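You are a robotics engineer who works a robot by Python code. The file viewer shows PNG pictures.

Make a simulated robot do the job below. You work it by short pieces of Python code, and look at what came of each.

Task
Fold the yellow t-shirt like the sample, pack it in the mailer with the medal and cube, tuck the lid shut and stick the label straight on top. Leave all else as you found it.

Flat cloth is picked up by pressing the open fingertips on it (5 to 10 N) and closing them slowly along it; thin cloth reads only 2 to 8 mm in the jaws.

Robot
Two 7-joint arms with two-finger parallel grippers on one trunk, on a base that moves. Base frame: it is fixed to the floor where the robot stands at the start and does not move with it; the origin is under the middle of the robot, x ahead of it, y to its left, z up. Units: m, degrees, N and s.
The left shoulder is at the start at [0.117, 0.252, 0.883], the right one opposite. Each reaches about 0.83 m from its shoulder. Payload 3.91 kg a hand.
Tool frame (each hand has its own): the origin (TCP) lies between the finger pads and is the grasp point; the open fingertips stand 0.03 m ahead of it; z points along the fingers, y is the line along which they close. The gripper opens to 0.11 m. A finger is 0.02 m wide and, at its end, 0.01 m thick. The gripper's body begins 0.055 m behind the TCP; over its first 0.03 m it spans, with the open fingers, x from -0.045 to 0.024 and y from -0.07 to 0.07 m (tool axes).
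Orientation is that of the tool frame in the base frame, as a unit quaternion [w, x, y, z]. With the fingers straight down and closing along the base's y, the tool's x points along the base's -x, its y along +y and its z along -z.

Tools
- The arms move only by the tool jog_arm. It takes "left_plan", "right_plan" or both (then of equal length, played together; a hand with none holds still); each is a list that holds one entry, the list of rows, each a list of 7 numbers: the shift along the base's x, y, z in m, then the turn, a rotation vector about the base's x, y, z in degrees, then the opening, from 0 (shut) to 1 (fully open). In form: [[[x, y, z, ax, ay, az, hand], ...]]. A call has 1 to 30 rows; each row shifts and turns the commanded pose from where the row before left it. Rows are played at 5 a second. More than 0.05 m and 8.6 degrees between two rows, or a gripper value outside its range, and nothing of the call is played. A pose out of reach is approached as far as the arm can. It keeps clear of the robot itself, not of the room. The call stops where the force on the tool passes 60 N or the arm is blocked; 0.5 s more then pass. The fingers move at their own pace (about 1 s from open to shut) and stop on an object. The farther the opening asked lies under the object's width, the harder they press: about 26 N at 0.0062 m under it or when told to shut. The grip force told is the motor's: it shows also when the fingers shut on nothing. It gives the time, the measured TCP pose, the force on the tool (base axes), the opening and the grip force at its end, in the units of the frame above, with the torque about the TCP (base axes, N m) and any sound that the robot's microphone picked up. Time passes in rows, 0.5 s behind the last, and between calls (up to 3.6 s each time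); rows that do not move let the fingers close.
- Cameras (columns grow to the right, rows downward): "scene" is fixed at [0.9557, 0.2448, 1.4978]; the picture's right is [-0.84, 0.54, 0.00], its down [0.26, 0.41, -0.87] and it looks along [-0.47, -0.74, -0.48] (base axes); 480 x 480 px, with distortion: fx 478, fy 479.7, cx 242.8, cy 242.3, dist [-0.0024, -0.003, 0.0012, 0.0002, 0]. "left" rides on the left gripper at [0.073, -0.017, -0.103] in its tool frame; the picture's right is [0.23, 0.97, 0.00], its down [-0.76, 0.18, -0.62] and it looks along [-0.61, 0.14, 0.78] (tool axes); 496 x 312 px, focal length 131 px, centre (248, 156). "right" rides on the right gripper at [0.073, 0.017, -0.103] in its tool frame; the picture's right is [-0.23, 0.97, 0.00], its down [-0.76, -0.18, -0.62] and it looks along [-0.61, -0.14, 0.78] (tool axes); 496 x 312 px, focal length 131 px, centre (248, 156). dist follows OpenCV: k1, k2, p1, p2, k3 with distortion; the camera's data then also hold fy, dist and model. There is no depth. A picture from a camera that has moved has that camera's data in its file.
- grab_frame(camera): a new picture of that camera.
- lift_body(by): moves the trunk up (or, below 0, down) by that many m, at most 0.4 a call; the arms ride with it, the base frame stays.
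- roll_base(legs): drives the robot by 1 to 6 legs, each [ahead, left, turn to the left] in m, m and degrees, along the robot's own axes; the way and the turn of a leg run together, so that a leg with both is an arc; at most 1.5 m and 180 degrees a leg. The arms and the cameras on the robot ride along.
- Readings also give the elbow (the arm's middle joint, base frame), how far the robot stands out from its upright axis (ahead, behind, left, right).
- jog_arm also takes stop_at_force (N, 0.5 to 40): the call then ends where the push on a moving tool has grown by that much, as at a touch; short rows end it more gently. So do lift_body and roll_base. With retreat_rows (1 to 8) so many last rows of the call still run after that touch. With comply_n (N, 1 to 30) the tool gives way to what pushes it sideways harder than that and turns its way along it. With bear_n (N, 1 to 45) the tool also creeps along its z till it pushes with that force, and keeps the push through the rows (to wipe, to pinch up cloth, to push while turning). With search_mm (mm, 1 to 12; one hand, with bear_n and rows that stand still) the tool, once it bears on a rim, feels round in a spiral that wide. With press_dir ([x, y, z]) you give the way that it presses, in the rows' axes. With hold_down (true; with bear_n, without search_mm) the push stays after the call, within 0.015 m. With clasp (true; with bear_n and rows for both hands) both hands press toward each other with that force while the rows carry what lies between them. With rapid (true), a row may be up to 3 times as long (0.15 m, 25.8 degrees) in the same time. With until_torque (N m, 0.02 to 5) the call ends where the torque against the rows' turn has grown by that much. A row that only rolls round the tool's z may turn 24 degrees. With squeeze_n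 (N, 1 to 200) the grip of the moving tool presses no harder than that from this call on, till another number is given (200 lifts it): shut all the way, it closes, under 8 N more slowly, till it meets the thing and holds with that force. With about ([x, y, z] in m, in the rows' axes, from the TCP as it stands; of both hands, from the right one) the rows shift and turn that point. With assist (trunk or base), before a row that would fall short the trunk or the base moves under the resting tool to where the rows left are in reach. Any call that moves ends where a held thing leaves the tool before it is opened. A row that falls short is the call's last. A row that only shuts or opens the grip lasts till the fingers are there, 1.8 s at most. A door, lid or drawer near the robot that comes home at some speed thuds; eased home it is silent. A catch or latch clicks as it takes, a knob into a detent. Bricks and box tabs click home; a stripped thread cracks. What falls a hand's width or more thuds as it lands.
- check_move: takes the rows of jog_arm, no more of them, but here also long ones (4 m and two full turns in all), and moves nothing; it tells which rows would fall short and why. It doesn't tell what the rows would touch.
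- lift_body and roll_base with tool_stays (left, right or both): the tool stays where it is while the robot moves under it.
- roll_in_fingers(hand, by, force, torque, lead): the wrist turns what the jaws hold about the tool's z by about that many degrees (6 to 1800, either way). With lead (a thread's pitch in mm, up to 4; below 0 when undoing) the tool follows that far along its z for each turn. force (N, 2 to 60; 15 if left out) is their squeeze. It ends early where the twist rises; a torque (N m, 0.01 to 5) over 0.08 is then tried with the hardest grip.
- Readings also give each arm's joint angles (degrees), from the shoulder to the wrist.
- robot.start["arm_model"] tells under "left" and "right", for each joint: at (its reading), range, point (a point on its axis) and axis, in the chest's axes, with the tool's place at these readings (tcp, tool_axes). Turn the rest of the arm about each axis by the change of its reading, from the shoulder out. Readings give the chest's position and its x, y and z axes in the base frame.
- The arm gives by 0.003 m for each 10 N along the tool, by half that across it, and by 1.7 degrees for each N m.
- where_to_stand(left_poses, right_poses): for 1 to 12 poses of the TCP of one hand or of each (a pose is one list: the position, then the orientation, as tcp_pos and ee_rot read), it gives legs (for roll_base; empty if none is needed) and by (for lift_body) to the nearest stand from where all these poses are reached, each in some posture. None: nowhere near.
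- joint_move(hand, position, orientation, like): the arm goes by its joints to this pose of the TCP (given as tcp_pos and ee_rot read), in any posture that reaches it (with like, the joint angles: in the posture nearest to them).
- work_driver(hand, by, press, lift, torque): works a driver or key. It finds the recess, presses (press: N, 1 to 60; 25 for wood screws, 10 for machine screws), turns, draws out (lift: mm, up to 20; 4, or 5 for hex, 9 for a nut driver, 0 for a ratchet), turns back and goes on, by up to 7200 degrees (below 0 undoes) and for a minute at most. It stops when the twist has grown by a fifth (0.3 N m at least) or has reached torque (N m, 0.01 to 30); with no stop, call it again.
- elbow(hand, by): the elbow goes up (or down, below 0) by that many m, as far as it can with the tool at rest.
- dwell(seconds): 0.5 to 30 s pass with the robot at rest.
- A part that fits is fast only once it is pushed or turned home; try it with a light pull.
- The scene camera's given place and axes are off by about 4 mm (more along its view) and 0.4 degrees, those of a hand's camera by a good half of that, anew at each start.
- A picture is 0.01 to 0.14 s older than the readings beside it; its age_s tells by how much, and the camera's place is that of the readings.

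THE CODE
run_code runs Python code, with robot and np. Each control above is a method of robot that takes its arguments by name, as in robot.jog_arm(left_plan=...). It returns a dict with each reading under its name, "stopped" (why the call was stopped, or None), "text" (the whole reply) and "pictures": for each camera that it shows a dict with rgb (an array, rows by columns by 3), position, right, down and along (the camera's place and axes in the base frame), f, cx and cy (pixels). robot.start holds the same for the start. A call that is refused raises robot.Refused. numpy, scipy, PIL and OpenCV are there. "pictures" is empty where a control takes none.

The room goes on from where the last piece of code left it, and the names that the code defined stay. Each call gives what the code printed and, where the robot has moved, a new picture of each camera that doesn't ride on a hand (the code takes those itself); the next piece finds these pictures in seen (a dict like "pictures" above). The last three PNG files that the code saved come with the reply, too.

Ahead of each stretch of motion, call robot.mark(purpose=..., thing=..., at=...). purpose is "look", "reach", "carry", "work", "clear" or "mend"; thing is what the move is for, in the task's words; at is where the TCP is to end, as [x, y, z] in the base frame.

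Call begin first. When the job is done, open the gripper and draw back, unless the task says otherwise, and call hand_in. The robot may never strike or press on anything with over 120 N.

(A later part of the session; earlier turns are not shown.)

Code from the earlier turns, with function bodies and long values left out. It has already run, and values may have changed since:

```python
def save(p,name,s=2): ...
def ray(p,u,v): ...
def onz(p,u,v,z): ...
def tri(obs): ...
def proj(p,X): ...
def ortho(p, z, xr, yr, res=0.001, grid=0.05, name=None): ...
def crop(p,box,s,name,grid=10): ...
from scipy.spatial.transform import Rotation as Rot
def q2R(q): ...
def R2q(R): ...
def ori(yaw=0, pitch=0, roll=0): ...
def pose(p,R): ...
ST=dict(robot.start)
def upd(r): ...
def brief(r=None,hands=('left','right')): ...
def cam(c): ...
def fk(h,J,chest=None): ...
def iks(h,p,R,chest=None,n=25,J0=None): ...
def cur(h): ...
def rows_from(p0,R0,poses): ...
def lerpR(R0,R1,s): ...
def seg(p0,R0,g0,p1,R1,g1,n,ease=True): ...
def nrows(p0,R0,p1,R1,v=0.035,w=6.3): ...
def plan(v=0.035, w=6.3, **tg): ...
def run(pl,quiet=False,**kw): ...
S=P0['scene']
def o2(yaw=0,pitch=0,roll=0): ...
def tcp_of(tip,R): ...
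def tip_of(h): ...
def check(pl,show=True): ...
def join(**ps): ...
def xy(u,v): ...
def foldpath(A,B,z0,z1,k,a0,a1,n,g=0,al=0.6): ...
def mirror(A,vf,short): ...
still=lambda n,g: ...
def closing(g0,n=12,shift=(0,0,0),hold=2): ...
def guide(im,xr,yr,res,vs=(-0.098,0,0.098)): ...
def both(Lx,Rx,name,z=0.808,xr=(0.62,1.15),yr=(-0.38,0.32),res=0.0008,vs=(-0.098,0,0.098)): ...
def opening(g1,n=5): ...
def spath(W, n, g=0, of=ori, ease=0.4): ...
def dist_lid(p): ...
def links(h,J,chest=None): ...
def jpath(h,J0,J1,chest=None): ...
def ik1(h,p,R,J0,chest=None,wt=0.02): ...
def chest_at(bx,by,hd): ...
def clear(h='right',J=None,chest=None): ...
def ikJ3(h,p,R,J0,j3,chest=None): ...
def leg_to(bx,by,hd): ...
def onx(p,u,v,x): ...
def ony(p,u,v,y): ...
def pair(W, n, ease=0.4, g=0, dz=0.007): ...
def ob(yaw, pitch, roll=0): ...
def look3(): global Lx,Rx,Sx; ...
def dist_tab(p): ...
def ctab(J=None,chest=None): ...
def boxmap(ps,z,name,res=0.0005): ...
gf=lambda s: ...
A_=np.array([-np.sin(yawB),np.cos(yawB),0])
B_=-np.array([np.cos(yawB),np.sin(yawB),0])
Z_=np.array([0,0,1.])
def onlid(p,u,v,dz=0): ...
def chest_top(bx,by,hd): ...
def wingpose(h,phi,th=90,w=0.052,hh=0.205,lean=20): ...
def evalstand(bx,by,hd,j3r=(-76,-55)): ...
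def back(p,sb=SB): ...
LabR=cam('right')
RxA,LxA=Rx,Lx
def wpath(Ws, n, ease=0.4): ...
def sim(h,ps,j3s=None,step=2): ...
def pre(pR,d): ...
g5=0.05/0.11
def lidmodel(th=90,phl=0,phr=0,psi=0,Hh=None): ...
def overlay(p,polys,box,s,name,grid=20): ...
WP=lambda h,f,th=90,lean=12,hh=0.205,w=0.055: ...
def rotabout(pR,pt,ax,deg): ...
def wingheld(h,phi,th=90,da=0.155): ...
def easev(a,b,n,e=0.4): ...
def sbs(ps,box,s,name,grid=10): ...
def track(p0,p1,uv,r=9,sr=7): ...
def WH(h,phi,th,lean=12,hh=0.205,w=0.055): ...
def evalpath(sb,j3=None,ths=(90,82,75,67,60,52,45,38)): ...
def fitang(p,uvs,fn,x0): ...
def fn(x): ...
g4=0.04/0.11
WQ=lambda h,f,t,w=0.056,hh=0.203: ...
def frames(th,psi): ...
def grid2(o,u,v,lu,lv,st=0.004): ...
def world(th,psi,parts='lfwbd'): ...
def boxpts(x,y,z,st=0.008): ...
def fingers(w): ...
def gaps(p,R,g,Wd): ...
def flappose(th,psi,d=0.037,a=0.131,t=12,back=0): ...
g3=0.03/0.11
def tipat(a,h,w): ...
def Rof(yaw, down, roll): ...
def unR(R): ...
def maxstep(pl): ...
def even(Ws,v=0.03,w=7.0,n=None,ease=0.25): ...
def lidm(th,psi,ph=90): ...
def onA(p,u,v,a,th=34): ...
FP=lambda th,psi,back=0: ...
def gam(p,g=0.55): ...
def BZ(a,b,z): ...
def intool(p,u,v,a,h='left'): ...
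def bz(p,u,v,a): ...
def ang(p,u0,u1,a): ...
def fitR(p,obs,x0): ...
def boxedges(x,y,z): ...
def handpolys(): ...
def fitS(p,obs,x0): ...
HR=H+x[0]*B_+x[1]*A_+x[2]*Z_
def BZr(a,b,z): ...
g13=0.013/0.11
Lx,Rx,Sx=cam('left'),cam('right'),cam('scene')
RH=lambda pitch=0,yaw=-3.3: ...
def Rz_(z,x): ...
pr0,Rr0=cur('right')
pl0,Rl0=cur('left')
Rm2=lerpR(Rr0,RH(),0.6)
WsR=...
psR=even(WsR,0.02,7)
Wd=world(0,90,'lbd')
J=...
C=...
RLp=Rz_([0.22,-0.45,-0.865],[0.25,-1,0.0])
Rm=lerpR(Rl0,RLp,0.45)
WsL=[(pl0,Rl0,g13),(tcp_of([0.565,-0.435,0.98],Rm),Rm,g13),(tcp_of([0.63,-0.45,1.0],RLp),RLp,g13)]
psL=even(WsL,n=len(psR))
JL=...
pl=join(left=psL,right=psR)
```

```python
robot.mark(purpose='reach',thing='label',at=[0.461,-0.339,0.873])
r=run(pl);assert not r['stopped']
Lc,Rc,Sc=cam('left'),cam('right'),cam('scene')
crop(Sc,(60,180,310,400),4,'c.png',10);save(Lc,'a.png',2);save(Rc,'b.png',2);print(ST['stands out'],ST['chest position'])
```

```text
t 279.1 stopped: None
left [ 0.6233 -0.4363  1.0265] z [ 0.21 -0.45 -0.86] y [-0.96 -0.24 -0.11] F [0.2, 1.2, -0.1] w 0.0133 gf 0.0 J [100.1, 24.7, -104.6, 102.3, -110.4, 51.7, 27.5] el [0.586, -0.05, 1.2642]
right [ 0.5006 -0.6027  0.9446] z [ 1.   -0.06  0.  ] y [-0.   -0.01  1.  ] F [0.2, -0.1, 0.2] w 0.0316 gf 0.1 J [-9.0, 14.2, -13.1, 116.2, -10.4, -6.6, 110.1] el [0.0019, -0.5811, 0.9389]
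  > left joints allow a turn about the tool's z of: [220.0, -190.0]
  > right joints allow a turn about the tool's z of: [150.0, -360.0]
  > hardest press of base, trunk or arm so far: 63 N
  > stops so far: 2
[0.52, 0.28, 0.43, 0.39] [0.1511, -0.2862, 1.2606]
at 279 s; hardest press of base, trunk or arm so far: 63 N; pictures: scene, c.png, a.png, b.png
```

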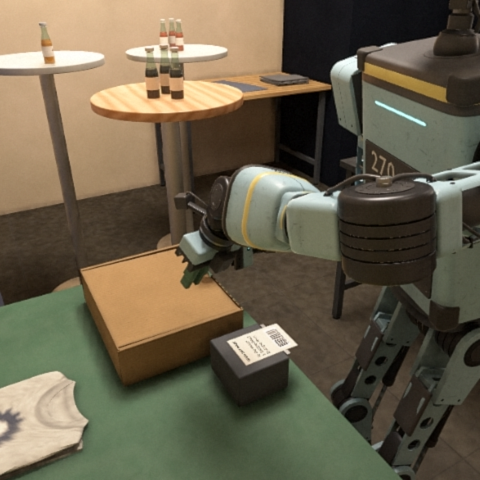

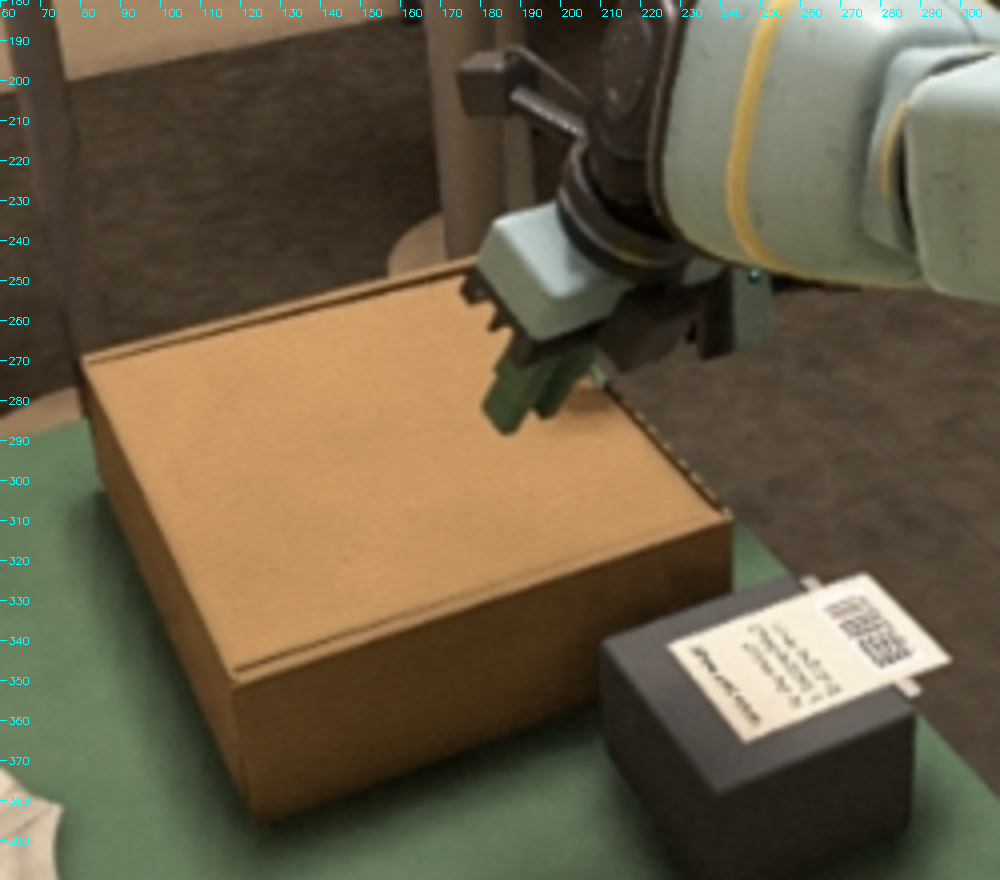

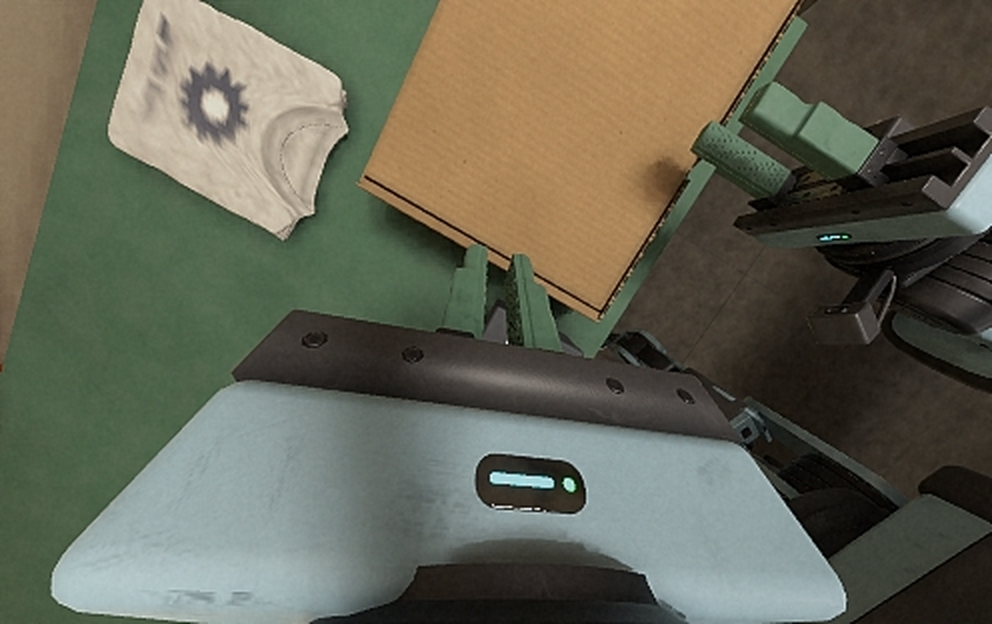

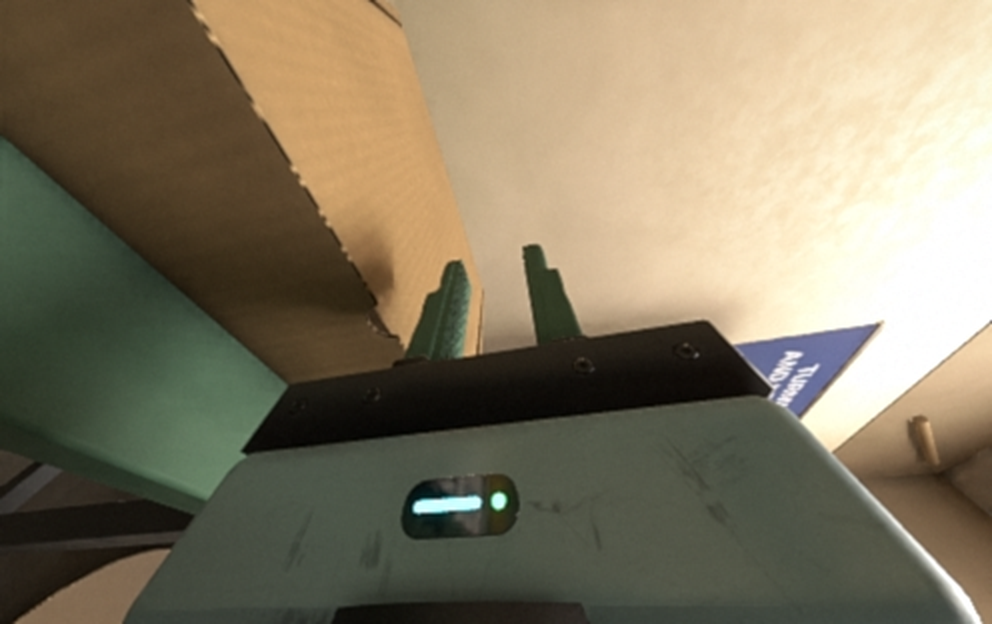

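```python
SB1=tuple(ST['robot x, y, heading'])
r=upd(robot.roll_base(legs=[leg_to(SB1[0]-0.098,SB1[1]+0.2665,SB1[2])]));brief(r);print(ST['robot x, y, heading'])
Lx,Rx,Sx=cam('left'),cam('right'),cam('scene')
save(Lx,'a.png',2);save(Rx,'b.png',2)
```

```text
t 281.9 stopped: None
left [ 0.5216 -0.1659  1.0263] z [ 0.22 -0.45 -0.86] y [-0.96 -0.25 -0.11] F [0.1, 0.7, -0.5] w 0.0133 gf 0.0 J [100.0, 24.7, -104.6, 102.3, -110.5, 51.7, 27.6] el [0.4798, 0.2189, 1.2639]
right [ 0.4002 -0.3336  0.9443] z [ 1.   -0.05  0.  ] y [-0. -0.  1.] F [-0.1, -0.1, 0.5] w 0.0316 gf 0.2 J [-9.0, 14.3, -13.2, 116.2, -10.4, -6.8, 110.1] el [-0.0979, -0.3178, 0.939]
  > hardest press of base, trunk or arm so far: 63 N
  > stops so far: 2
[0.0579, -0.0275, -18.3]
at 282 s; hardest press of base, trunk or arm so far: 63 N; pictures: scene, a.png, b.png
```

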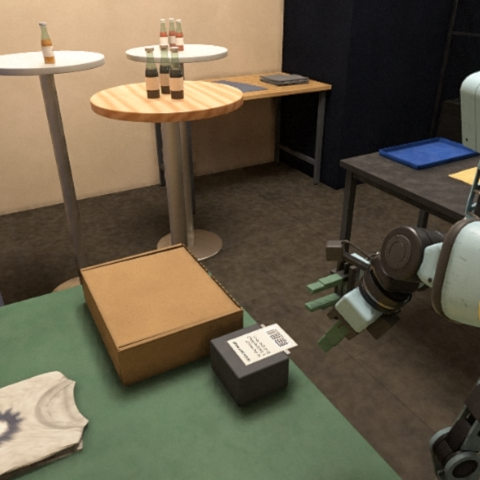

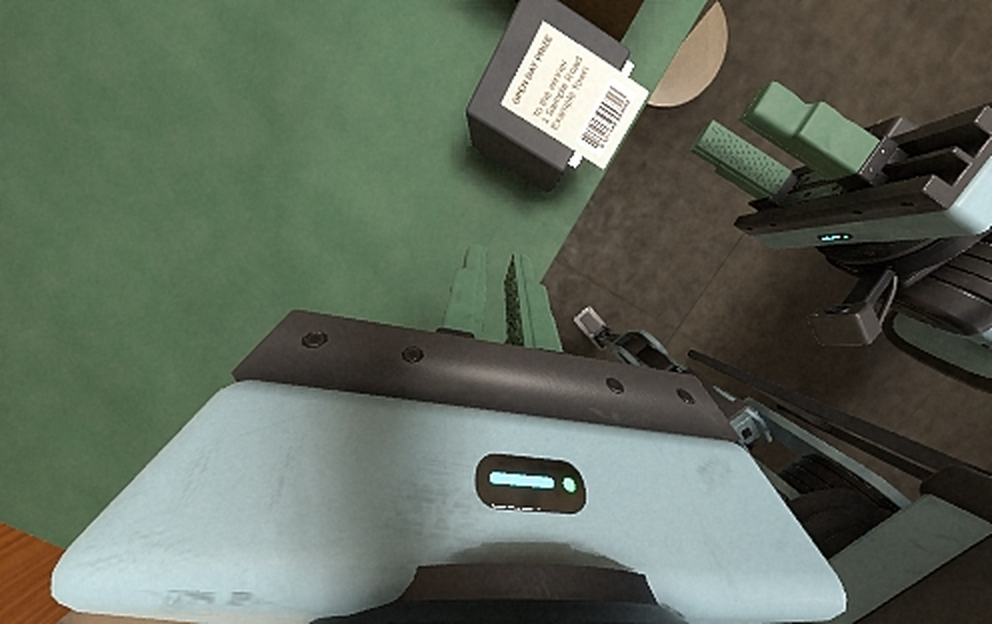

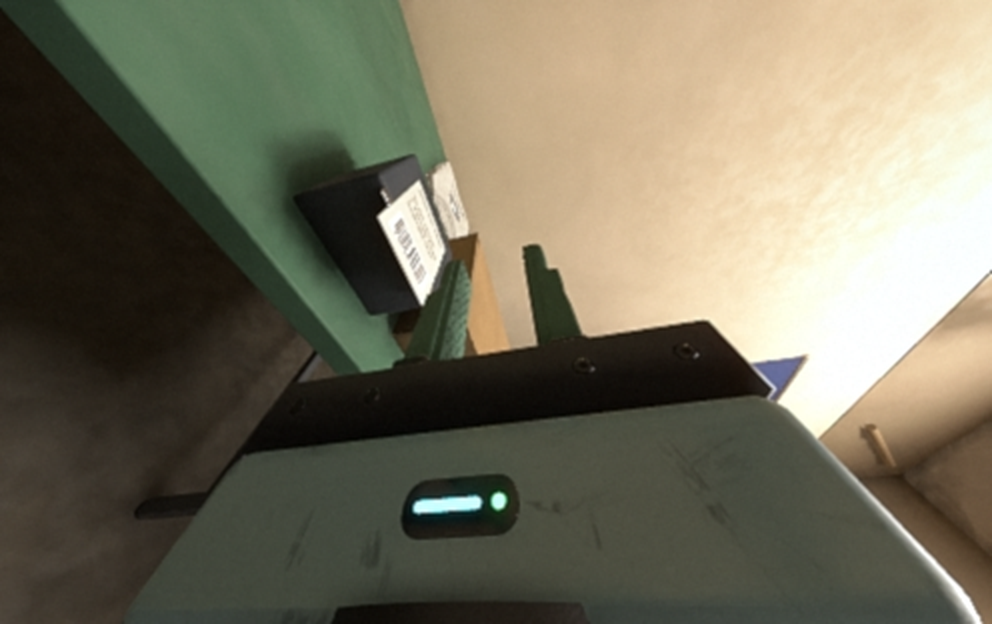

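```python
R_a=Rx;S_a=Sx
Rl_=RH(0,-3.7)
WsR=[(*cur('right'),g3),(tcp_of([0.438,-0.337,0.90],Rl_),Rl_,g3),(tcp_of([0.455,-0.339,0.874],Rl_),Rl_,g3)]
pl=join(right=even(WsR,0.018));assert check(pl)
r=run(pl)
Lx,Rx,Sx=cam('left'),cam('right'),cam('scene')
crop(R_a,(170,75,250,165),10,'a.png',10);crop(Rx,(200,60,300,180),8,'b.png',10);crop(Lx,(240,0,400,120),6,'c.png',10)
```

```text
check 5 rows: every row is in reach
t 283.4 stopped: None
right [ 0.425  -0.3377  0.8741] z [ 1.   -0.06  0.  ] y [-0. -0.  1.] F [0.3, -0.4, 0.4] w 0.0316 gf 0.1 J [-4.7, 8.8, -12.1, 99.1, -11.1, 5.2, 107.1] el [-0.067, -0.295, 0.9291]
  > right joints allow a turn about the tool's z of: [140.0, -150.0]
  > hardest press of base, trunk or arm so far: 63 N
  > stops so far: 2
at 283 s; hardest press of base, trunk or arm so far: 63 N; pictures: scene, a.png, b.png, c.png
```

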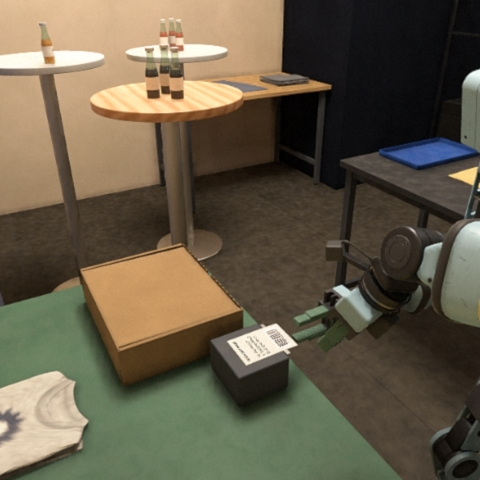

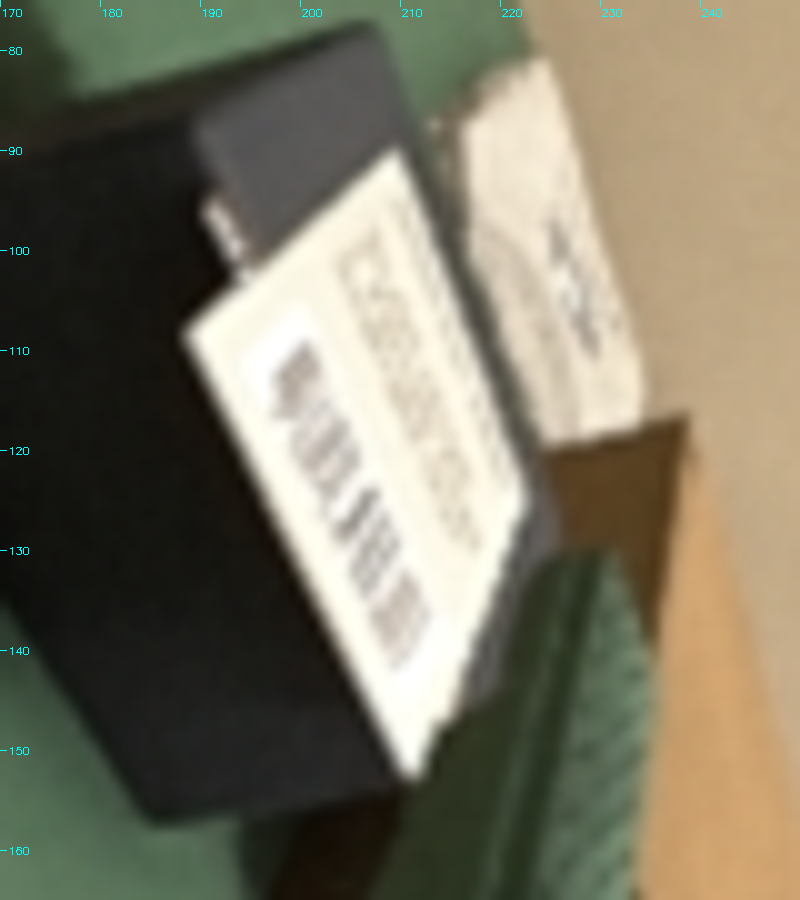

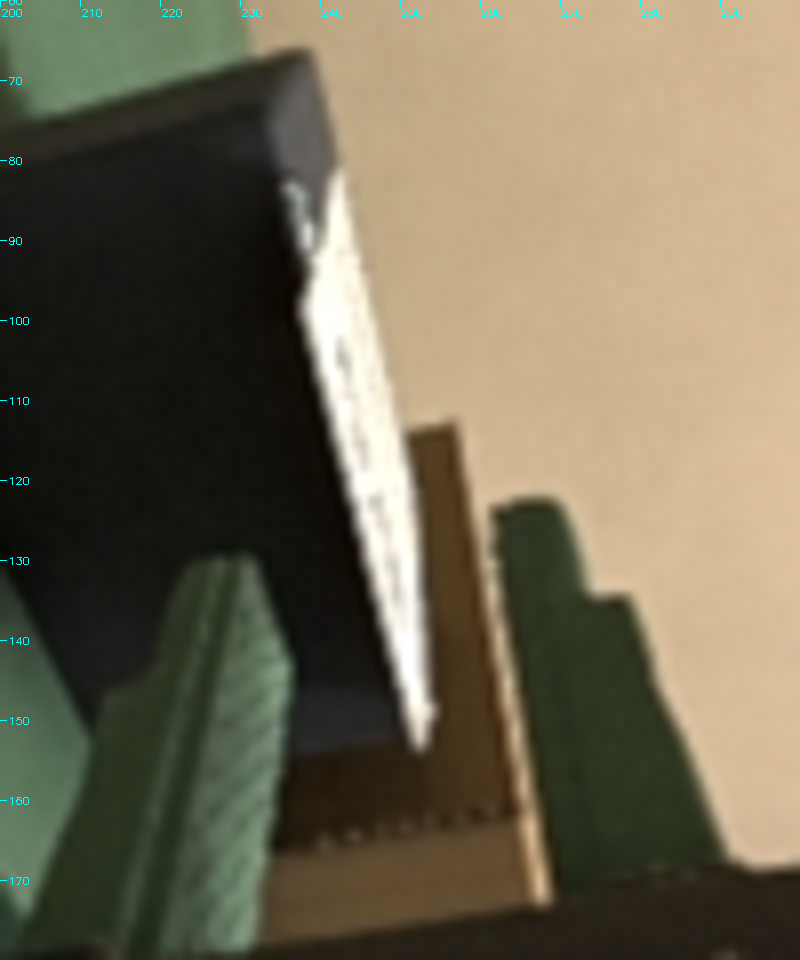

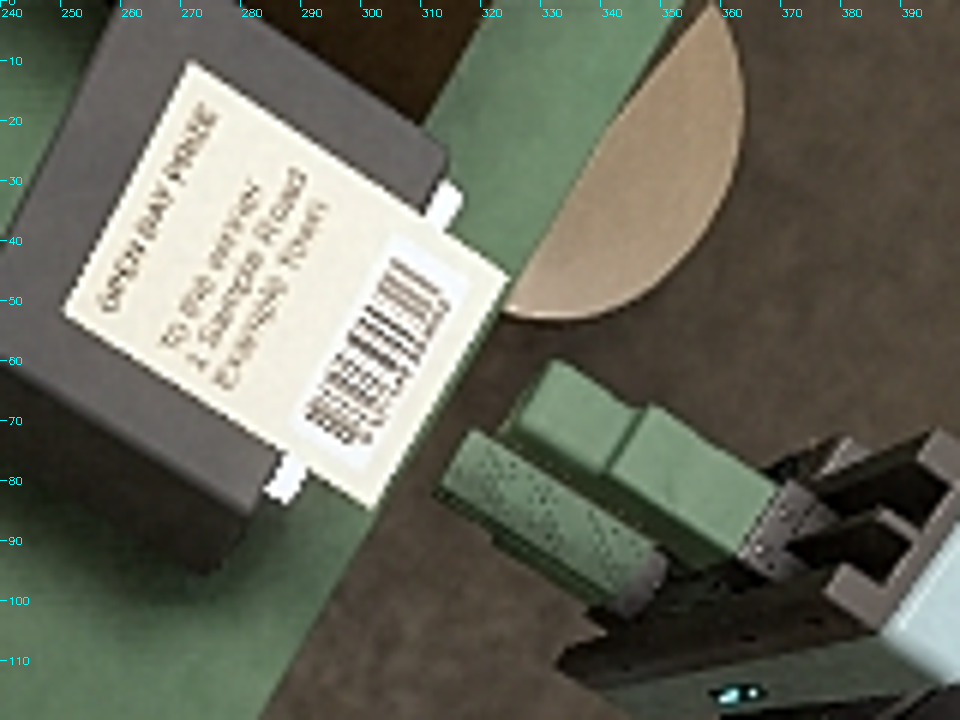

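```python
pt,Rt=cur('right')
for k,o in {'near left':[(R_a,188.2,108.3),(Rx,237.3,98.5)],'near right':[(R_a,211,153.3),(Rx,252.5,154)],'far left':[(R_a,209.7,89.7),(Rx,242.3,81)],'bar left':[(R_a,190.7,95.5),(Rx,236.3,83.3)]}.items():
    X,e=tri(o);print(k,X.round(4),e,'tool',Rt.inv().apply(X-pt).round(4))
# left camera: label corners on its plane, finger corners on theirs
zl=0.875
P={k:onz(Lx,*uv,zl) for k,uv in {'nl':(301.7,85),'nr':(325,45.8),'fr':(271.5,10),'fl':(250,52),'bar':(287.7,84)}.items()}
for k in P: print(k,P[k].round(4))
print('len',np.linalg.norm(P['nl']-P['fl']),'w',np.linalg.norm(P['nl']-P['nr']),'yaw',[np.degrees(np.arctan2(*(P[a]-P[b])[[1,0]])).round(1) for a,b in(('fl','nl'),('fr','nr'))])
f1,f2=onz(Lx,312.7,80.5,zl-0.0158),onz(Lx,318.3,71.7,zl-0.0158);f3=onz(Lx,341.5,100,zl-0.0158);print('lower finger tip',f1.round(4),f2.round(4),'yaw',np.degrees(np.arctan2(*(f1-f3)[[1,0]])).round(1),tip_of('right'))
```

```text
near left [ 0.4741 -0.3044  0.8703] [0.0002, 0.0002] tool [ 0.0363 -0.004   0.0469]
near right [ 0.4668 -0.3796  0.8711] [0.0009, 0.0009] tool [-0.0392 -0.003   0.0443]
far left [ 0.5904 -0.3128  0.8716] [0.0009, 0.0009] tool [ 0.0352 -0.0028  0.1635]
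bar left [ 0.4983 -0.2952  0.8707] [0.0001, 0.0001] tool [ 0.0471 -0.0036  0.0705]
nl [ 0.4759 -0.3163  0.875 ]
nr [ 0.4701 -0.3971  0.875 ]
fr [ 0.5895 -0.4054  0.875 ]
fl [ 0.5945 -0.3249  0.875 ]
bar [ 0.5018 -0.3058  0.875 ]
len 0.11888090574240107 w 0.08101356033270607 yaw [np.float64(-4.1), np.float64(-4.0)]
lower finger tip [ 0.4566 -0.3419  0.8592] [ 0.4546 -0.3618  0.8592] yaw -5.3 [ 0.4549 -0.3396  0.8741]
at 283 s; hardest press of base, trunk or arm so far: 63 N; pictures: none, as the robot has not moved
```

```python
print(proj(Rx,pt+Rt.apply([0.01,0.0158,0.03]))[0],proj(Rx,pt+Rt.apply([0.01,-0.0158,0.03]))[0])
Rl_=RH(0,-3.9)
pg=pt+Rt.apply([-0.002,-0.003,0.0348])
robot.mark(purpose='reach',thing='label',at=[float(x) for x in pg])
pl=plan(v=0.009,right=[(pg,Rl_,0.016/0.11)])
r=run(pl);Fq=np.array(ST['right_wrist_force'])
Lx,Rx=cam('left'),cam('right');crop(Rx,(200,60,300,180),8,'b.png',10);crop(Lx,(240,0,400,120),6,'c.png',10)
```

```text
[260.5335 123.2589] [232.6442 129.2627]
t 284.6 stopped: None
right [ 0.4605 -0.3419  0.8716] z [ 1.   -0.07  0.  ] y [-0.  0.  1.] F [0.1, -0.3, 0.3] w 0.0158 gf 0.0 J [1.2, 7.3, -12.7, 93.2, -10.7, 5.0, 106.3] el [-0.0311, -0.2979, 0.926]
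  > right joints allow a turn about the tool's z of: [140.0, -150.0]
  > hardest press of base, trunk or arm so far: 63 N
  > stops so far: 2
at 285 s; hardest press of base, trunk or arm so far: 63 N; pictures: scene, b.png, c.png
```

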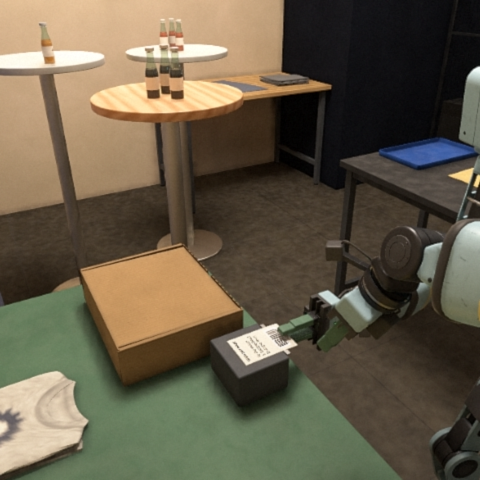

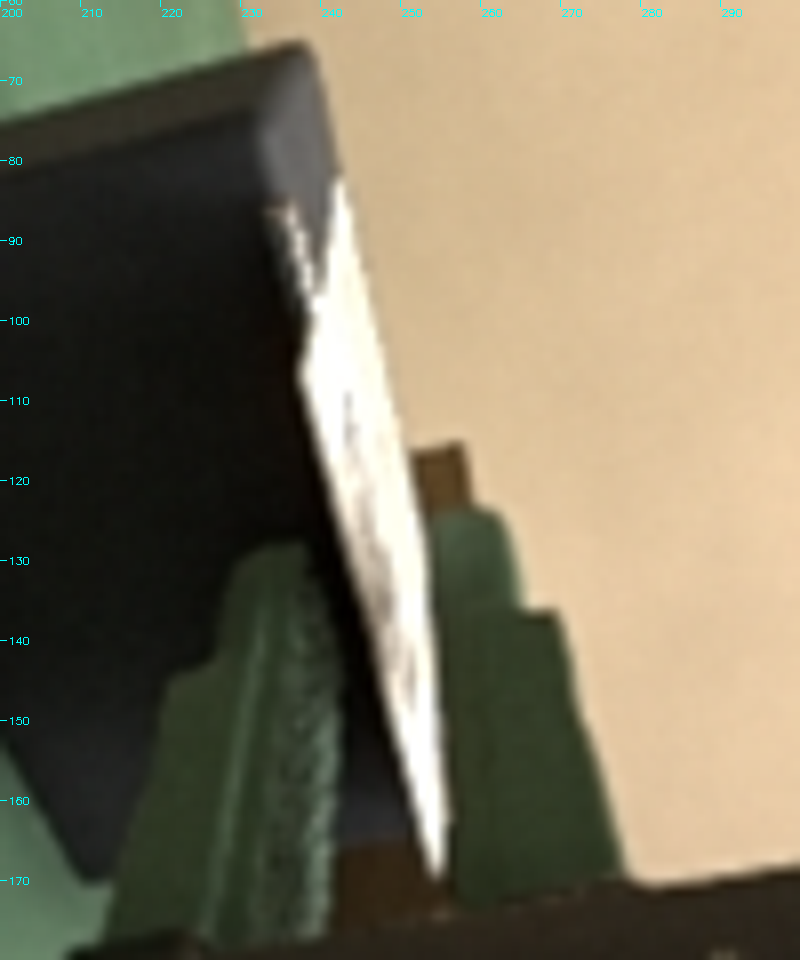

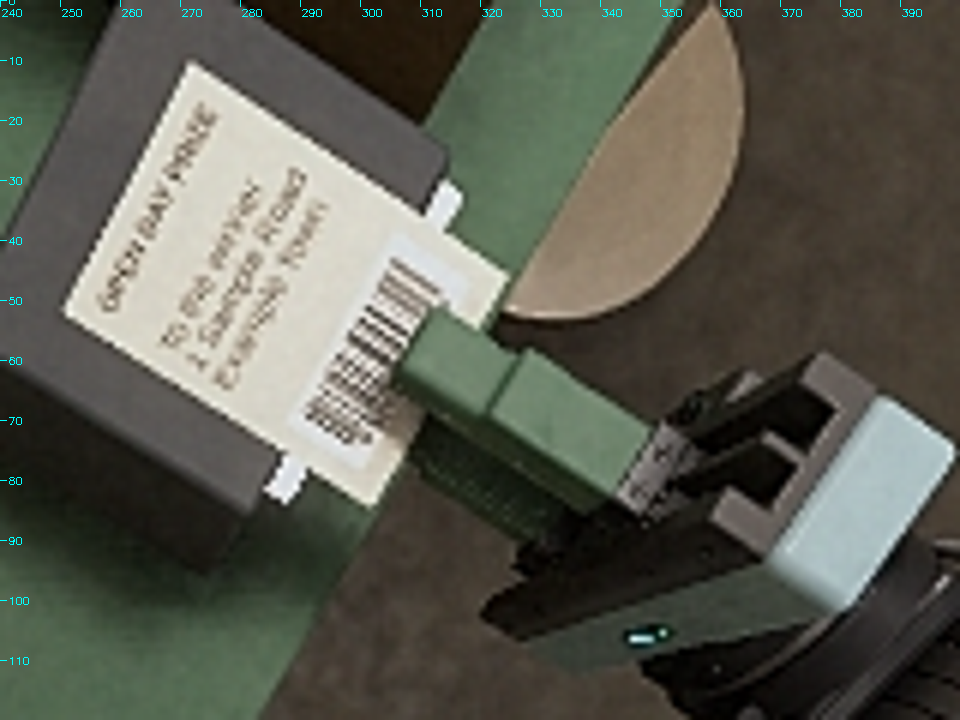

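```python
r=run({'right':still(1,0)},squeeze_n=200)
robot.mark(purpose='carry',thing='label',at=[0.57,-0.61,0.905])
pt,Rt=cur('right');zr=Rt.as_matrix()[:,2]
ps=[(pt-zr*a+Z_*b,Rt,0) for a,b in((0.003,0.001),(0.007,0.003),(0.012,0.006),(0.017,0.01),(0.021,0.015))]
r=run(join(right=ps),stop_at_force=7);print(ST['right_torque'])
Lx,Rx,Sx=cam('left'),cam('right'),cam('scene');crop(Rx,(180,60,300,180),8,'b.png',10);crop(Lx,(240,0,400,120),6,'c.png',10);crop(Sx,(200,290,350,410),6,'a.png',10)
```

```text
t 285.2 stopped: None
right [ 0.4604 -0.3417  0.8717] z [ 1.   -0.07  0.  ] y [-0.01 -0.    1.  ] F [0.2, -0.7, 2.1] w 0.0 gf 25.8 J [1.2, 7.2, -12.7, 93.1, -10.7, 5.2, 106.3] el [-0.0309, -0.297, 0.9259]
  > right joints allow a turn about the tool's z of: [140.0, -150.0]
  > hardest press of base, trunk or arm so far: 63 N
  > stops so far: 2
t 286.3 stopped: stopped in row 3 (right hand): the force on the tool changed by as much as was asked; the commanded pose now lies on the row's line, as far along as the tool got
right [ 0.459  -0.3417  0.8718] z [ 1.   -0.07  0.  ] y [-0. -0.  1.] F [0.8, -0.3, 1.3] w 0.0 gf 25.9 J [1.0, 7.4, -12.8, 93.4, -10.4, 5.0, 106.1] el [-0.0329, -0.2978, 0.9258]
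  > right joints allow a turn about the tool's z of: [140.0, -150.0]
  > hardest press of base, trunk or arm so far: 63 N
  > stops so far: 2
  > stopped in row 3 (right hand): the force on the tool changed by as much as was asked; the commanded pose now lies on the row's line, as far along as the tool got
[0.03, -0.02, 0.01]
at 286 s; hardest press of base, trunk or arm so far: 63 N; pictures: scene, b.png, c.png, a.png
```

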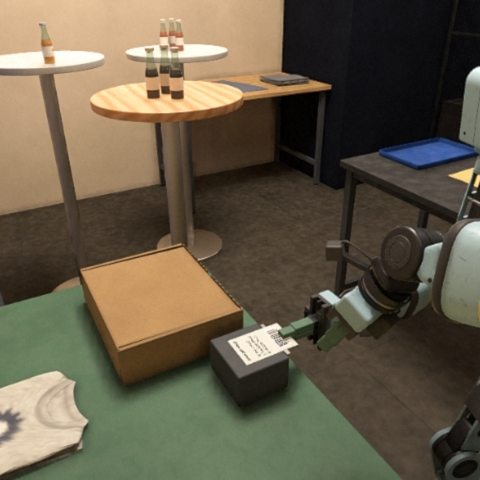

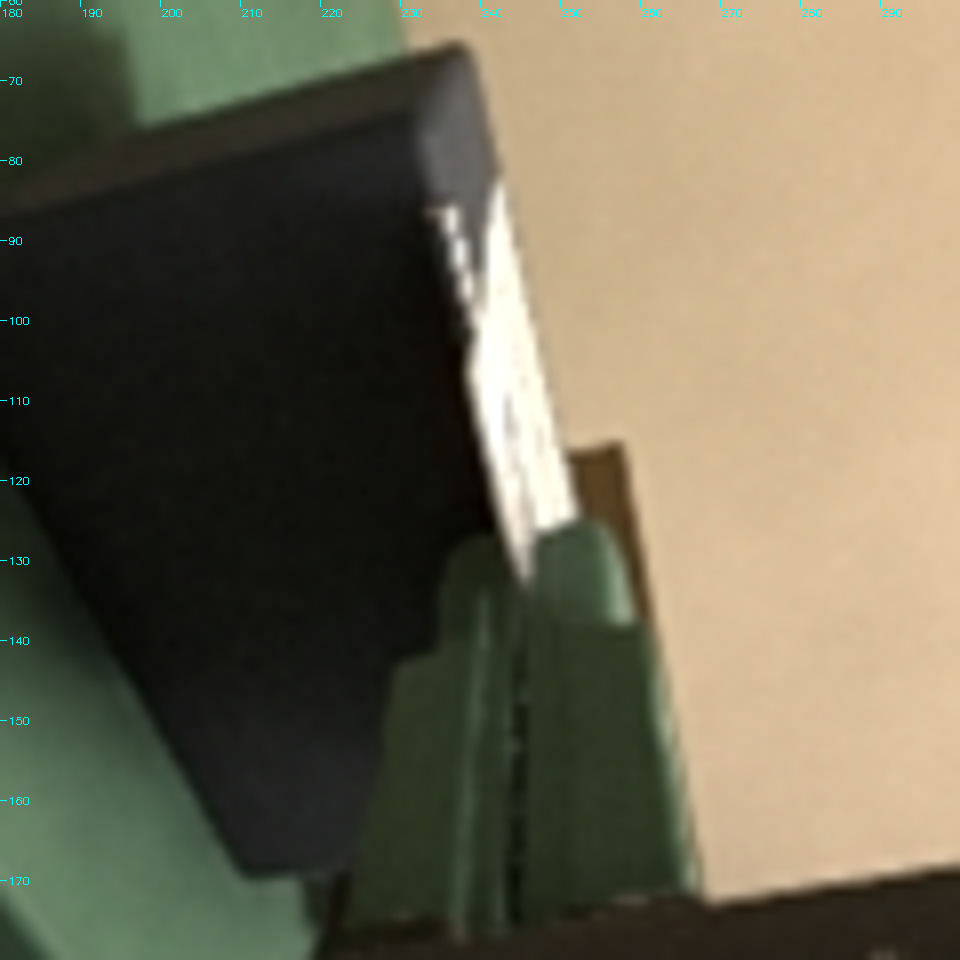

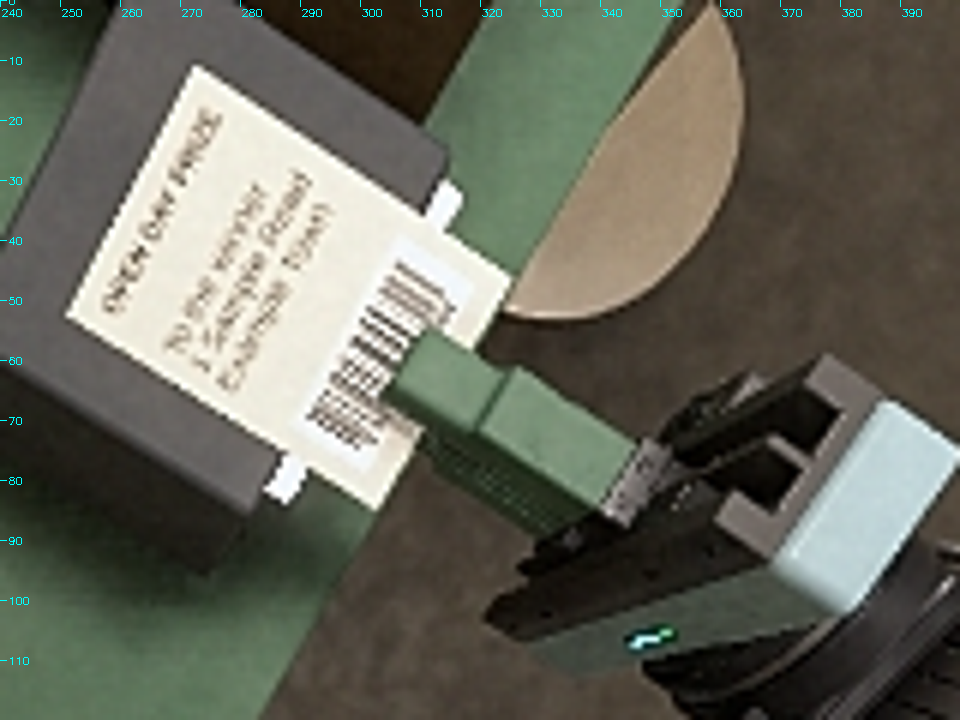

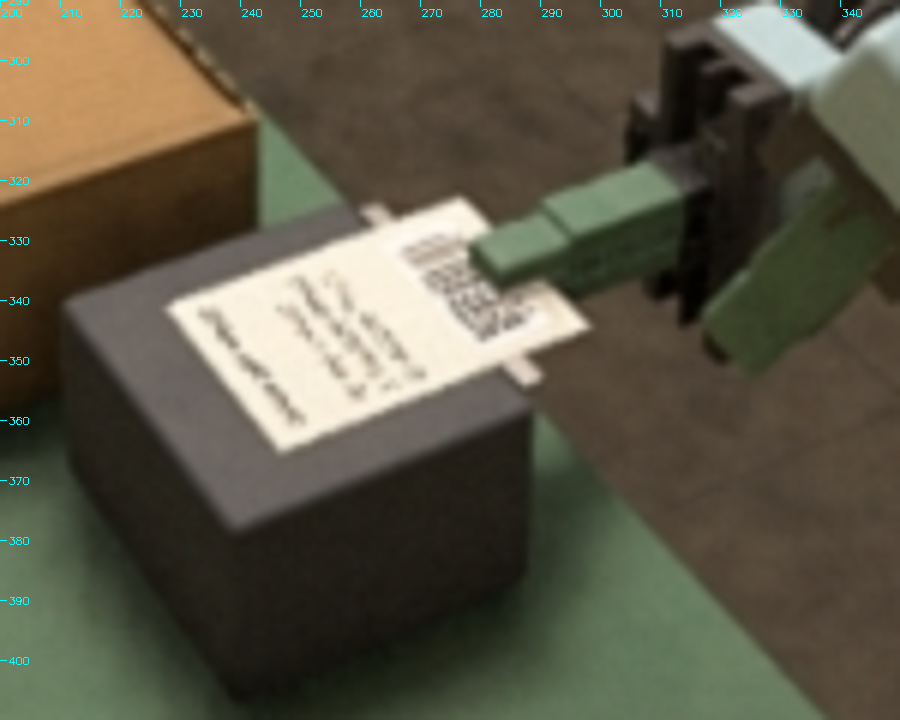

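```python
pt,Rt=cur('right');zr=Rt.as_matrix()[:,2]
ps=[(pt-zr*a+Z_*b,Rt,0) for a,b in((0.001,0.003),(0.003,0.007),(0.005,0.012),(0.008,0.017),(0.011,0.022))]
r=run(join(right=ps),stop_at_force=12);print(ST['right_torque'])
Lx,Rx,Sx=cam('left'),cam('right'),cam('scene');crop(Rx,(180,60,300,180),8,'b.png',10);crop(Lx,(240,0,400,120),6,'c.png',10);crop(Sx,(200,290,350,410),6,'a.png',10)
```

```text
t 287.7 stopped: None
right [ 0.4477 -0.3412  0.8923] z [ 1.   -0.07  0.  ] y [-0.  0.  1.] F [0.0, 0.0, 0.0] w 0.0 gf 25.3 J [-1.2, 8.9, -13.0, 99.6, -9.6, 1.1, 106.3] el [-0.047, -0.3019, 0.928]
  > right joints allow a turn about the tool's z of: [150.0, -360.0]
  > hardest press of base, trunk or arm so far: 63 N
  > stops so far: 2
[0.0, 0.0, 0.0]
at 288 s; hardest press of base, trunk or arm so far: 63 N; pictures: scene, b.png, c.png, a.png
```

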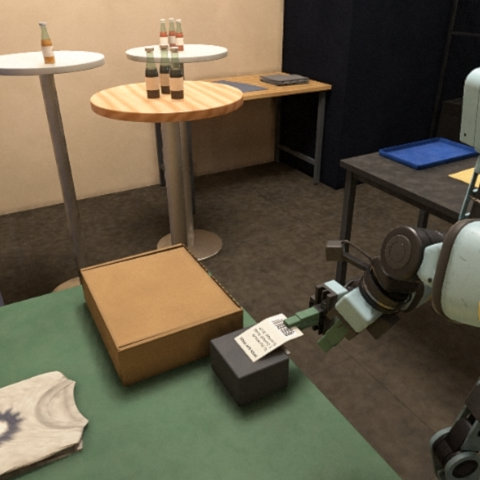

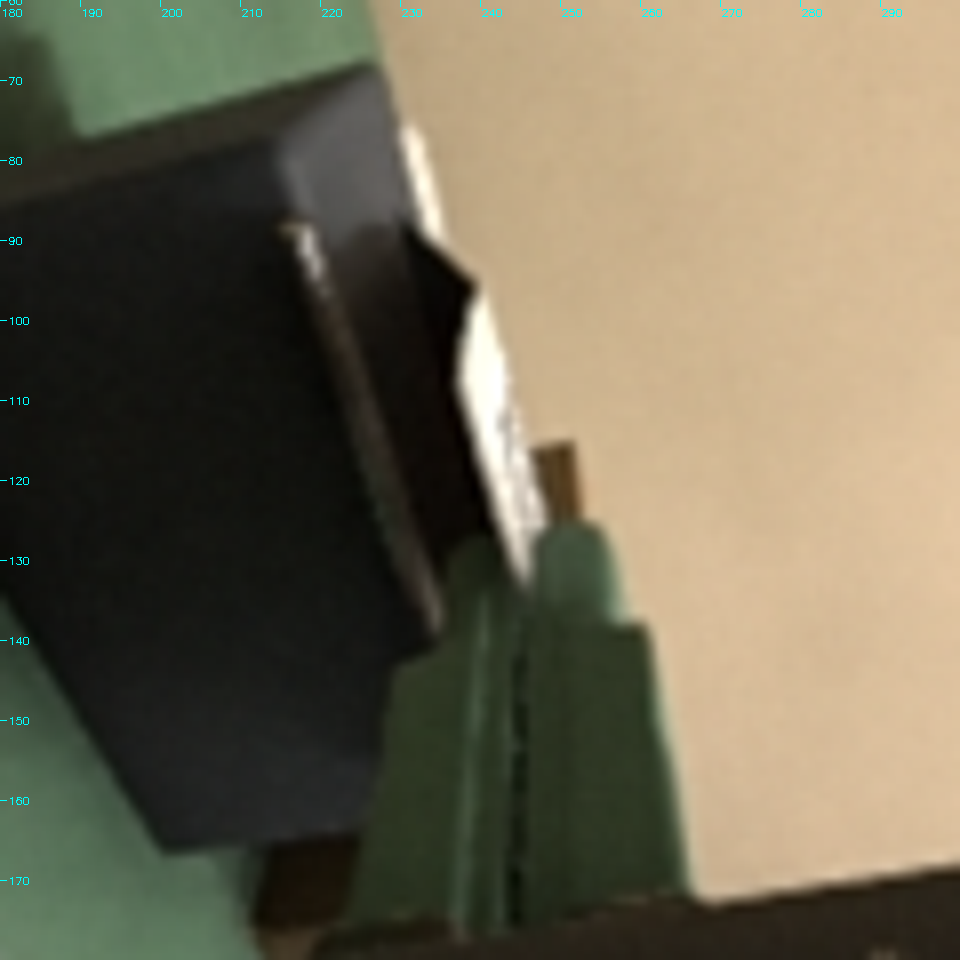

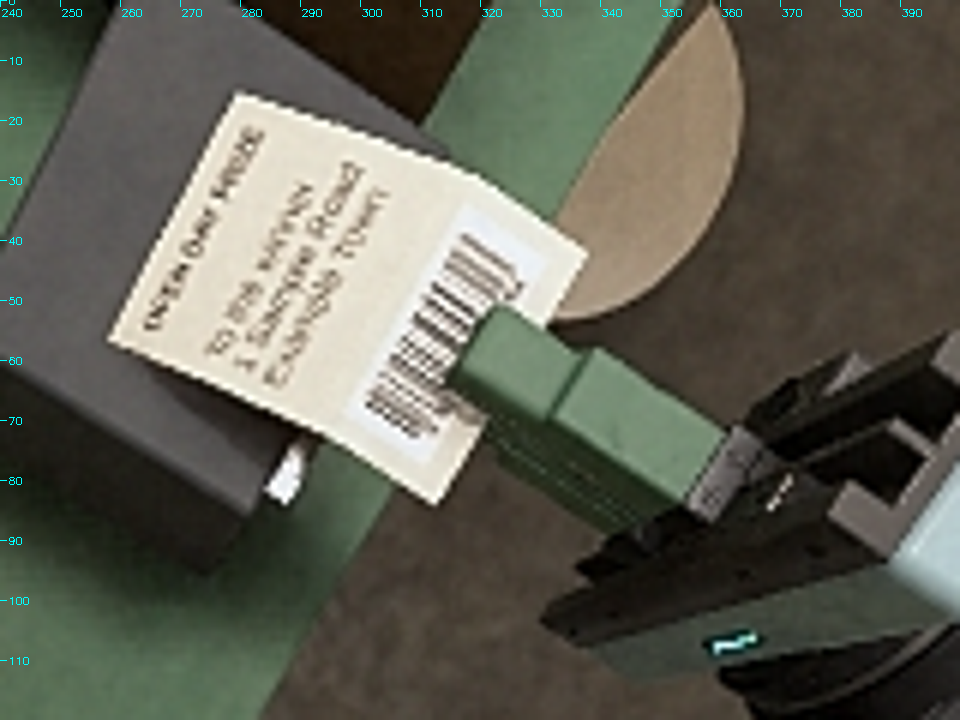

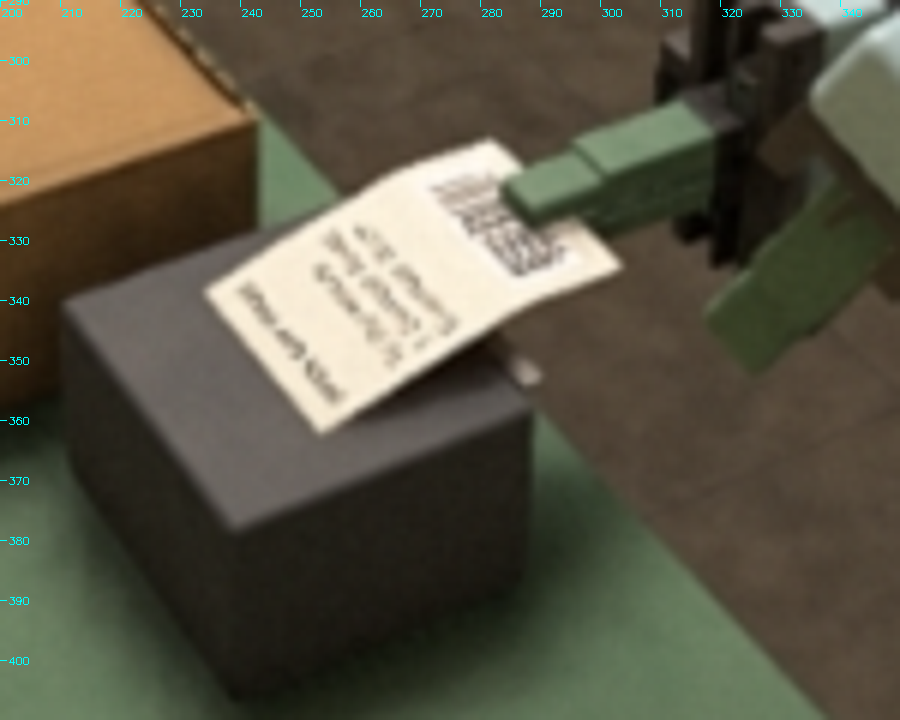

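```python
pt,Rt=cur('right')
pl=plan(v=0.02,right=[(pt+[0,0,0.085],Rt,0)]);assert check(pl)
r=run(pl)
Lx,Rx,Sx=cam('left'),cam('right'),cam('scene');crop(Rx,(160,50,300,180),7,'b.png',10);crop(Lx,(240,0,450,130),5,'c.png',10);crop(Sx,(200,240,350,380),6,'a.png',10)
```

```text
check 5 rows: every row is in reach
t 289.1 stopped: None
right [ 0.4473 -0.3409  0.9776] z [ 1.   -0.07  0.  ] y [0. 0. 1.] F [-0.2, -0.1, 0.0] w 0.0 gf 26.5 J [0.0, 12.7, -14.3, 115.1, -6.0, -14.7, 106.0] el [-0.0472, -0.3238, 0.931]
  > right joints allow a turn about the tool's z of: [110.0, -360.0]
  > hardest press of base, trunk or arm so far: 63 N
  > stops so far: 2
at 289 s; hardest press of base, trunk or arm so far: 63 N; pictures: scene, b.png, c.png, a.png
```

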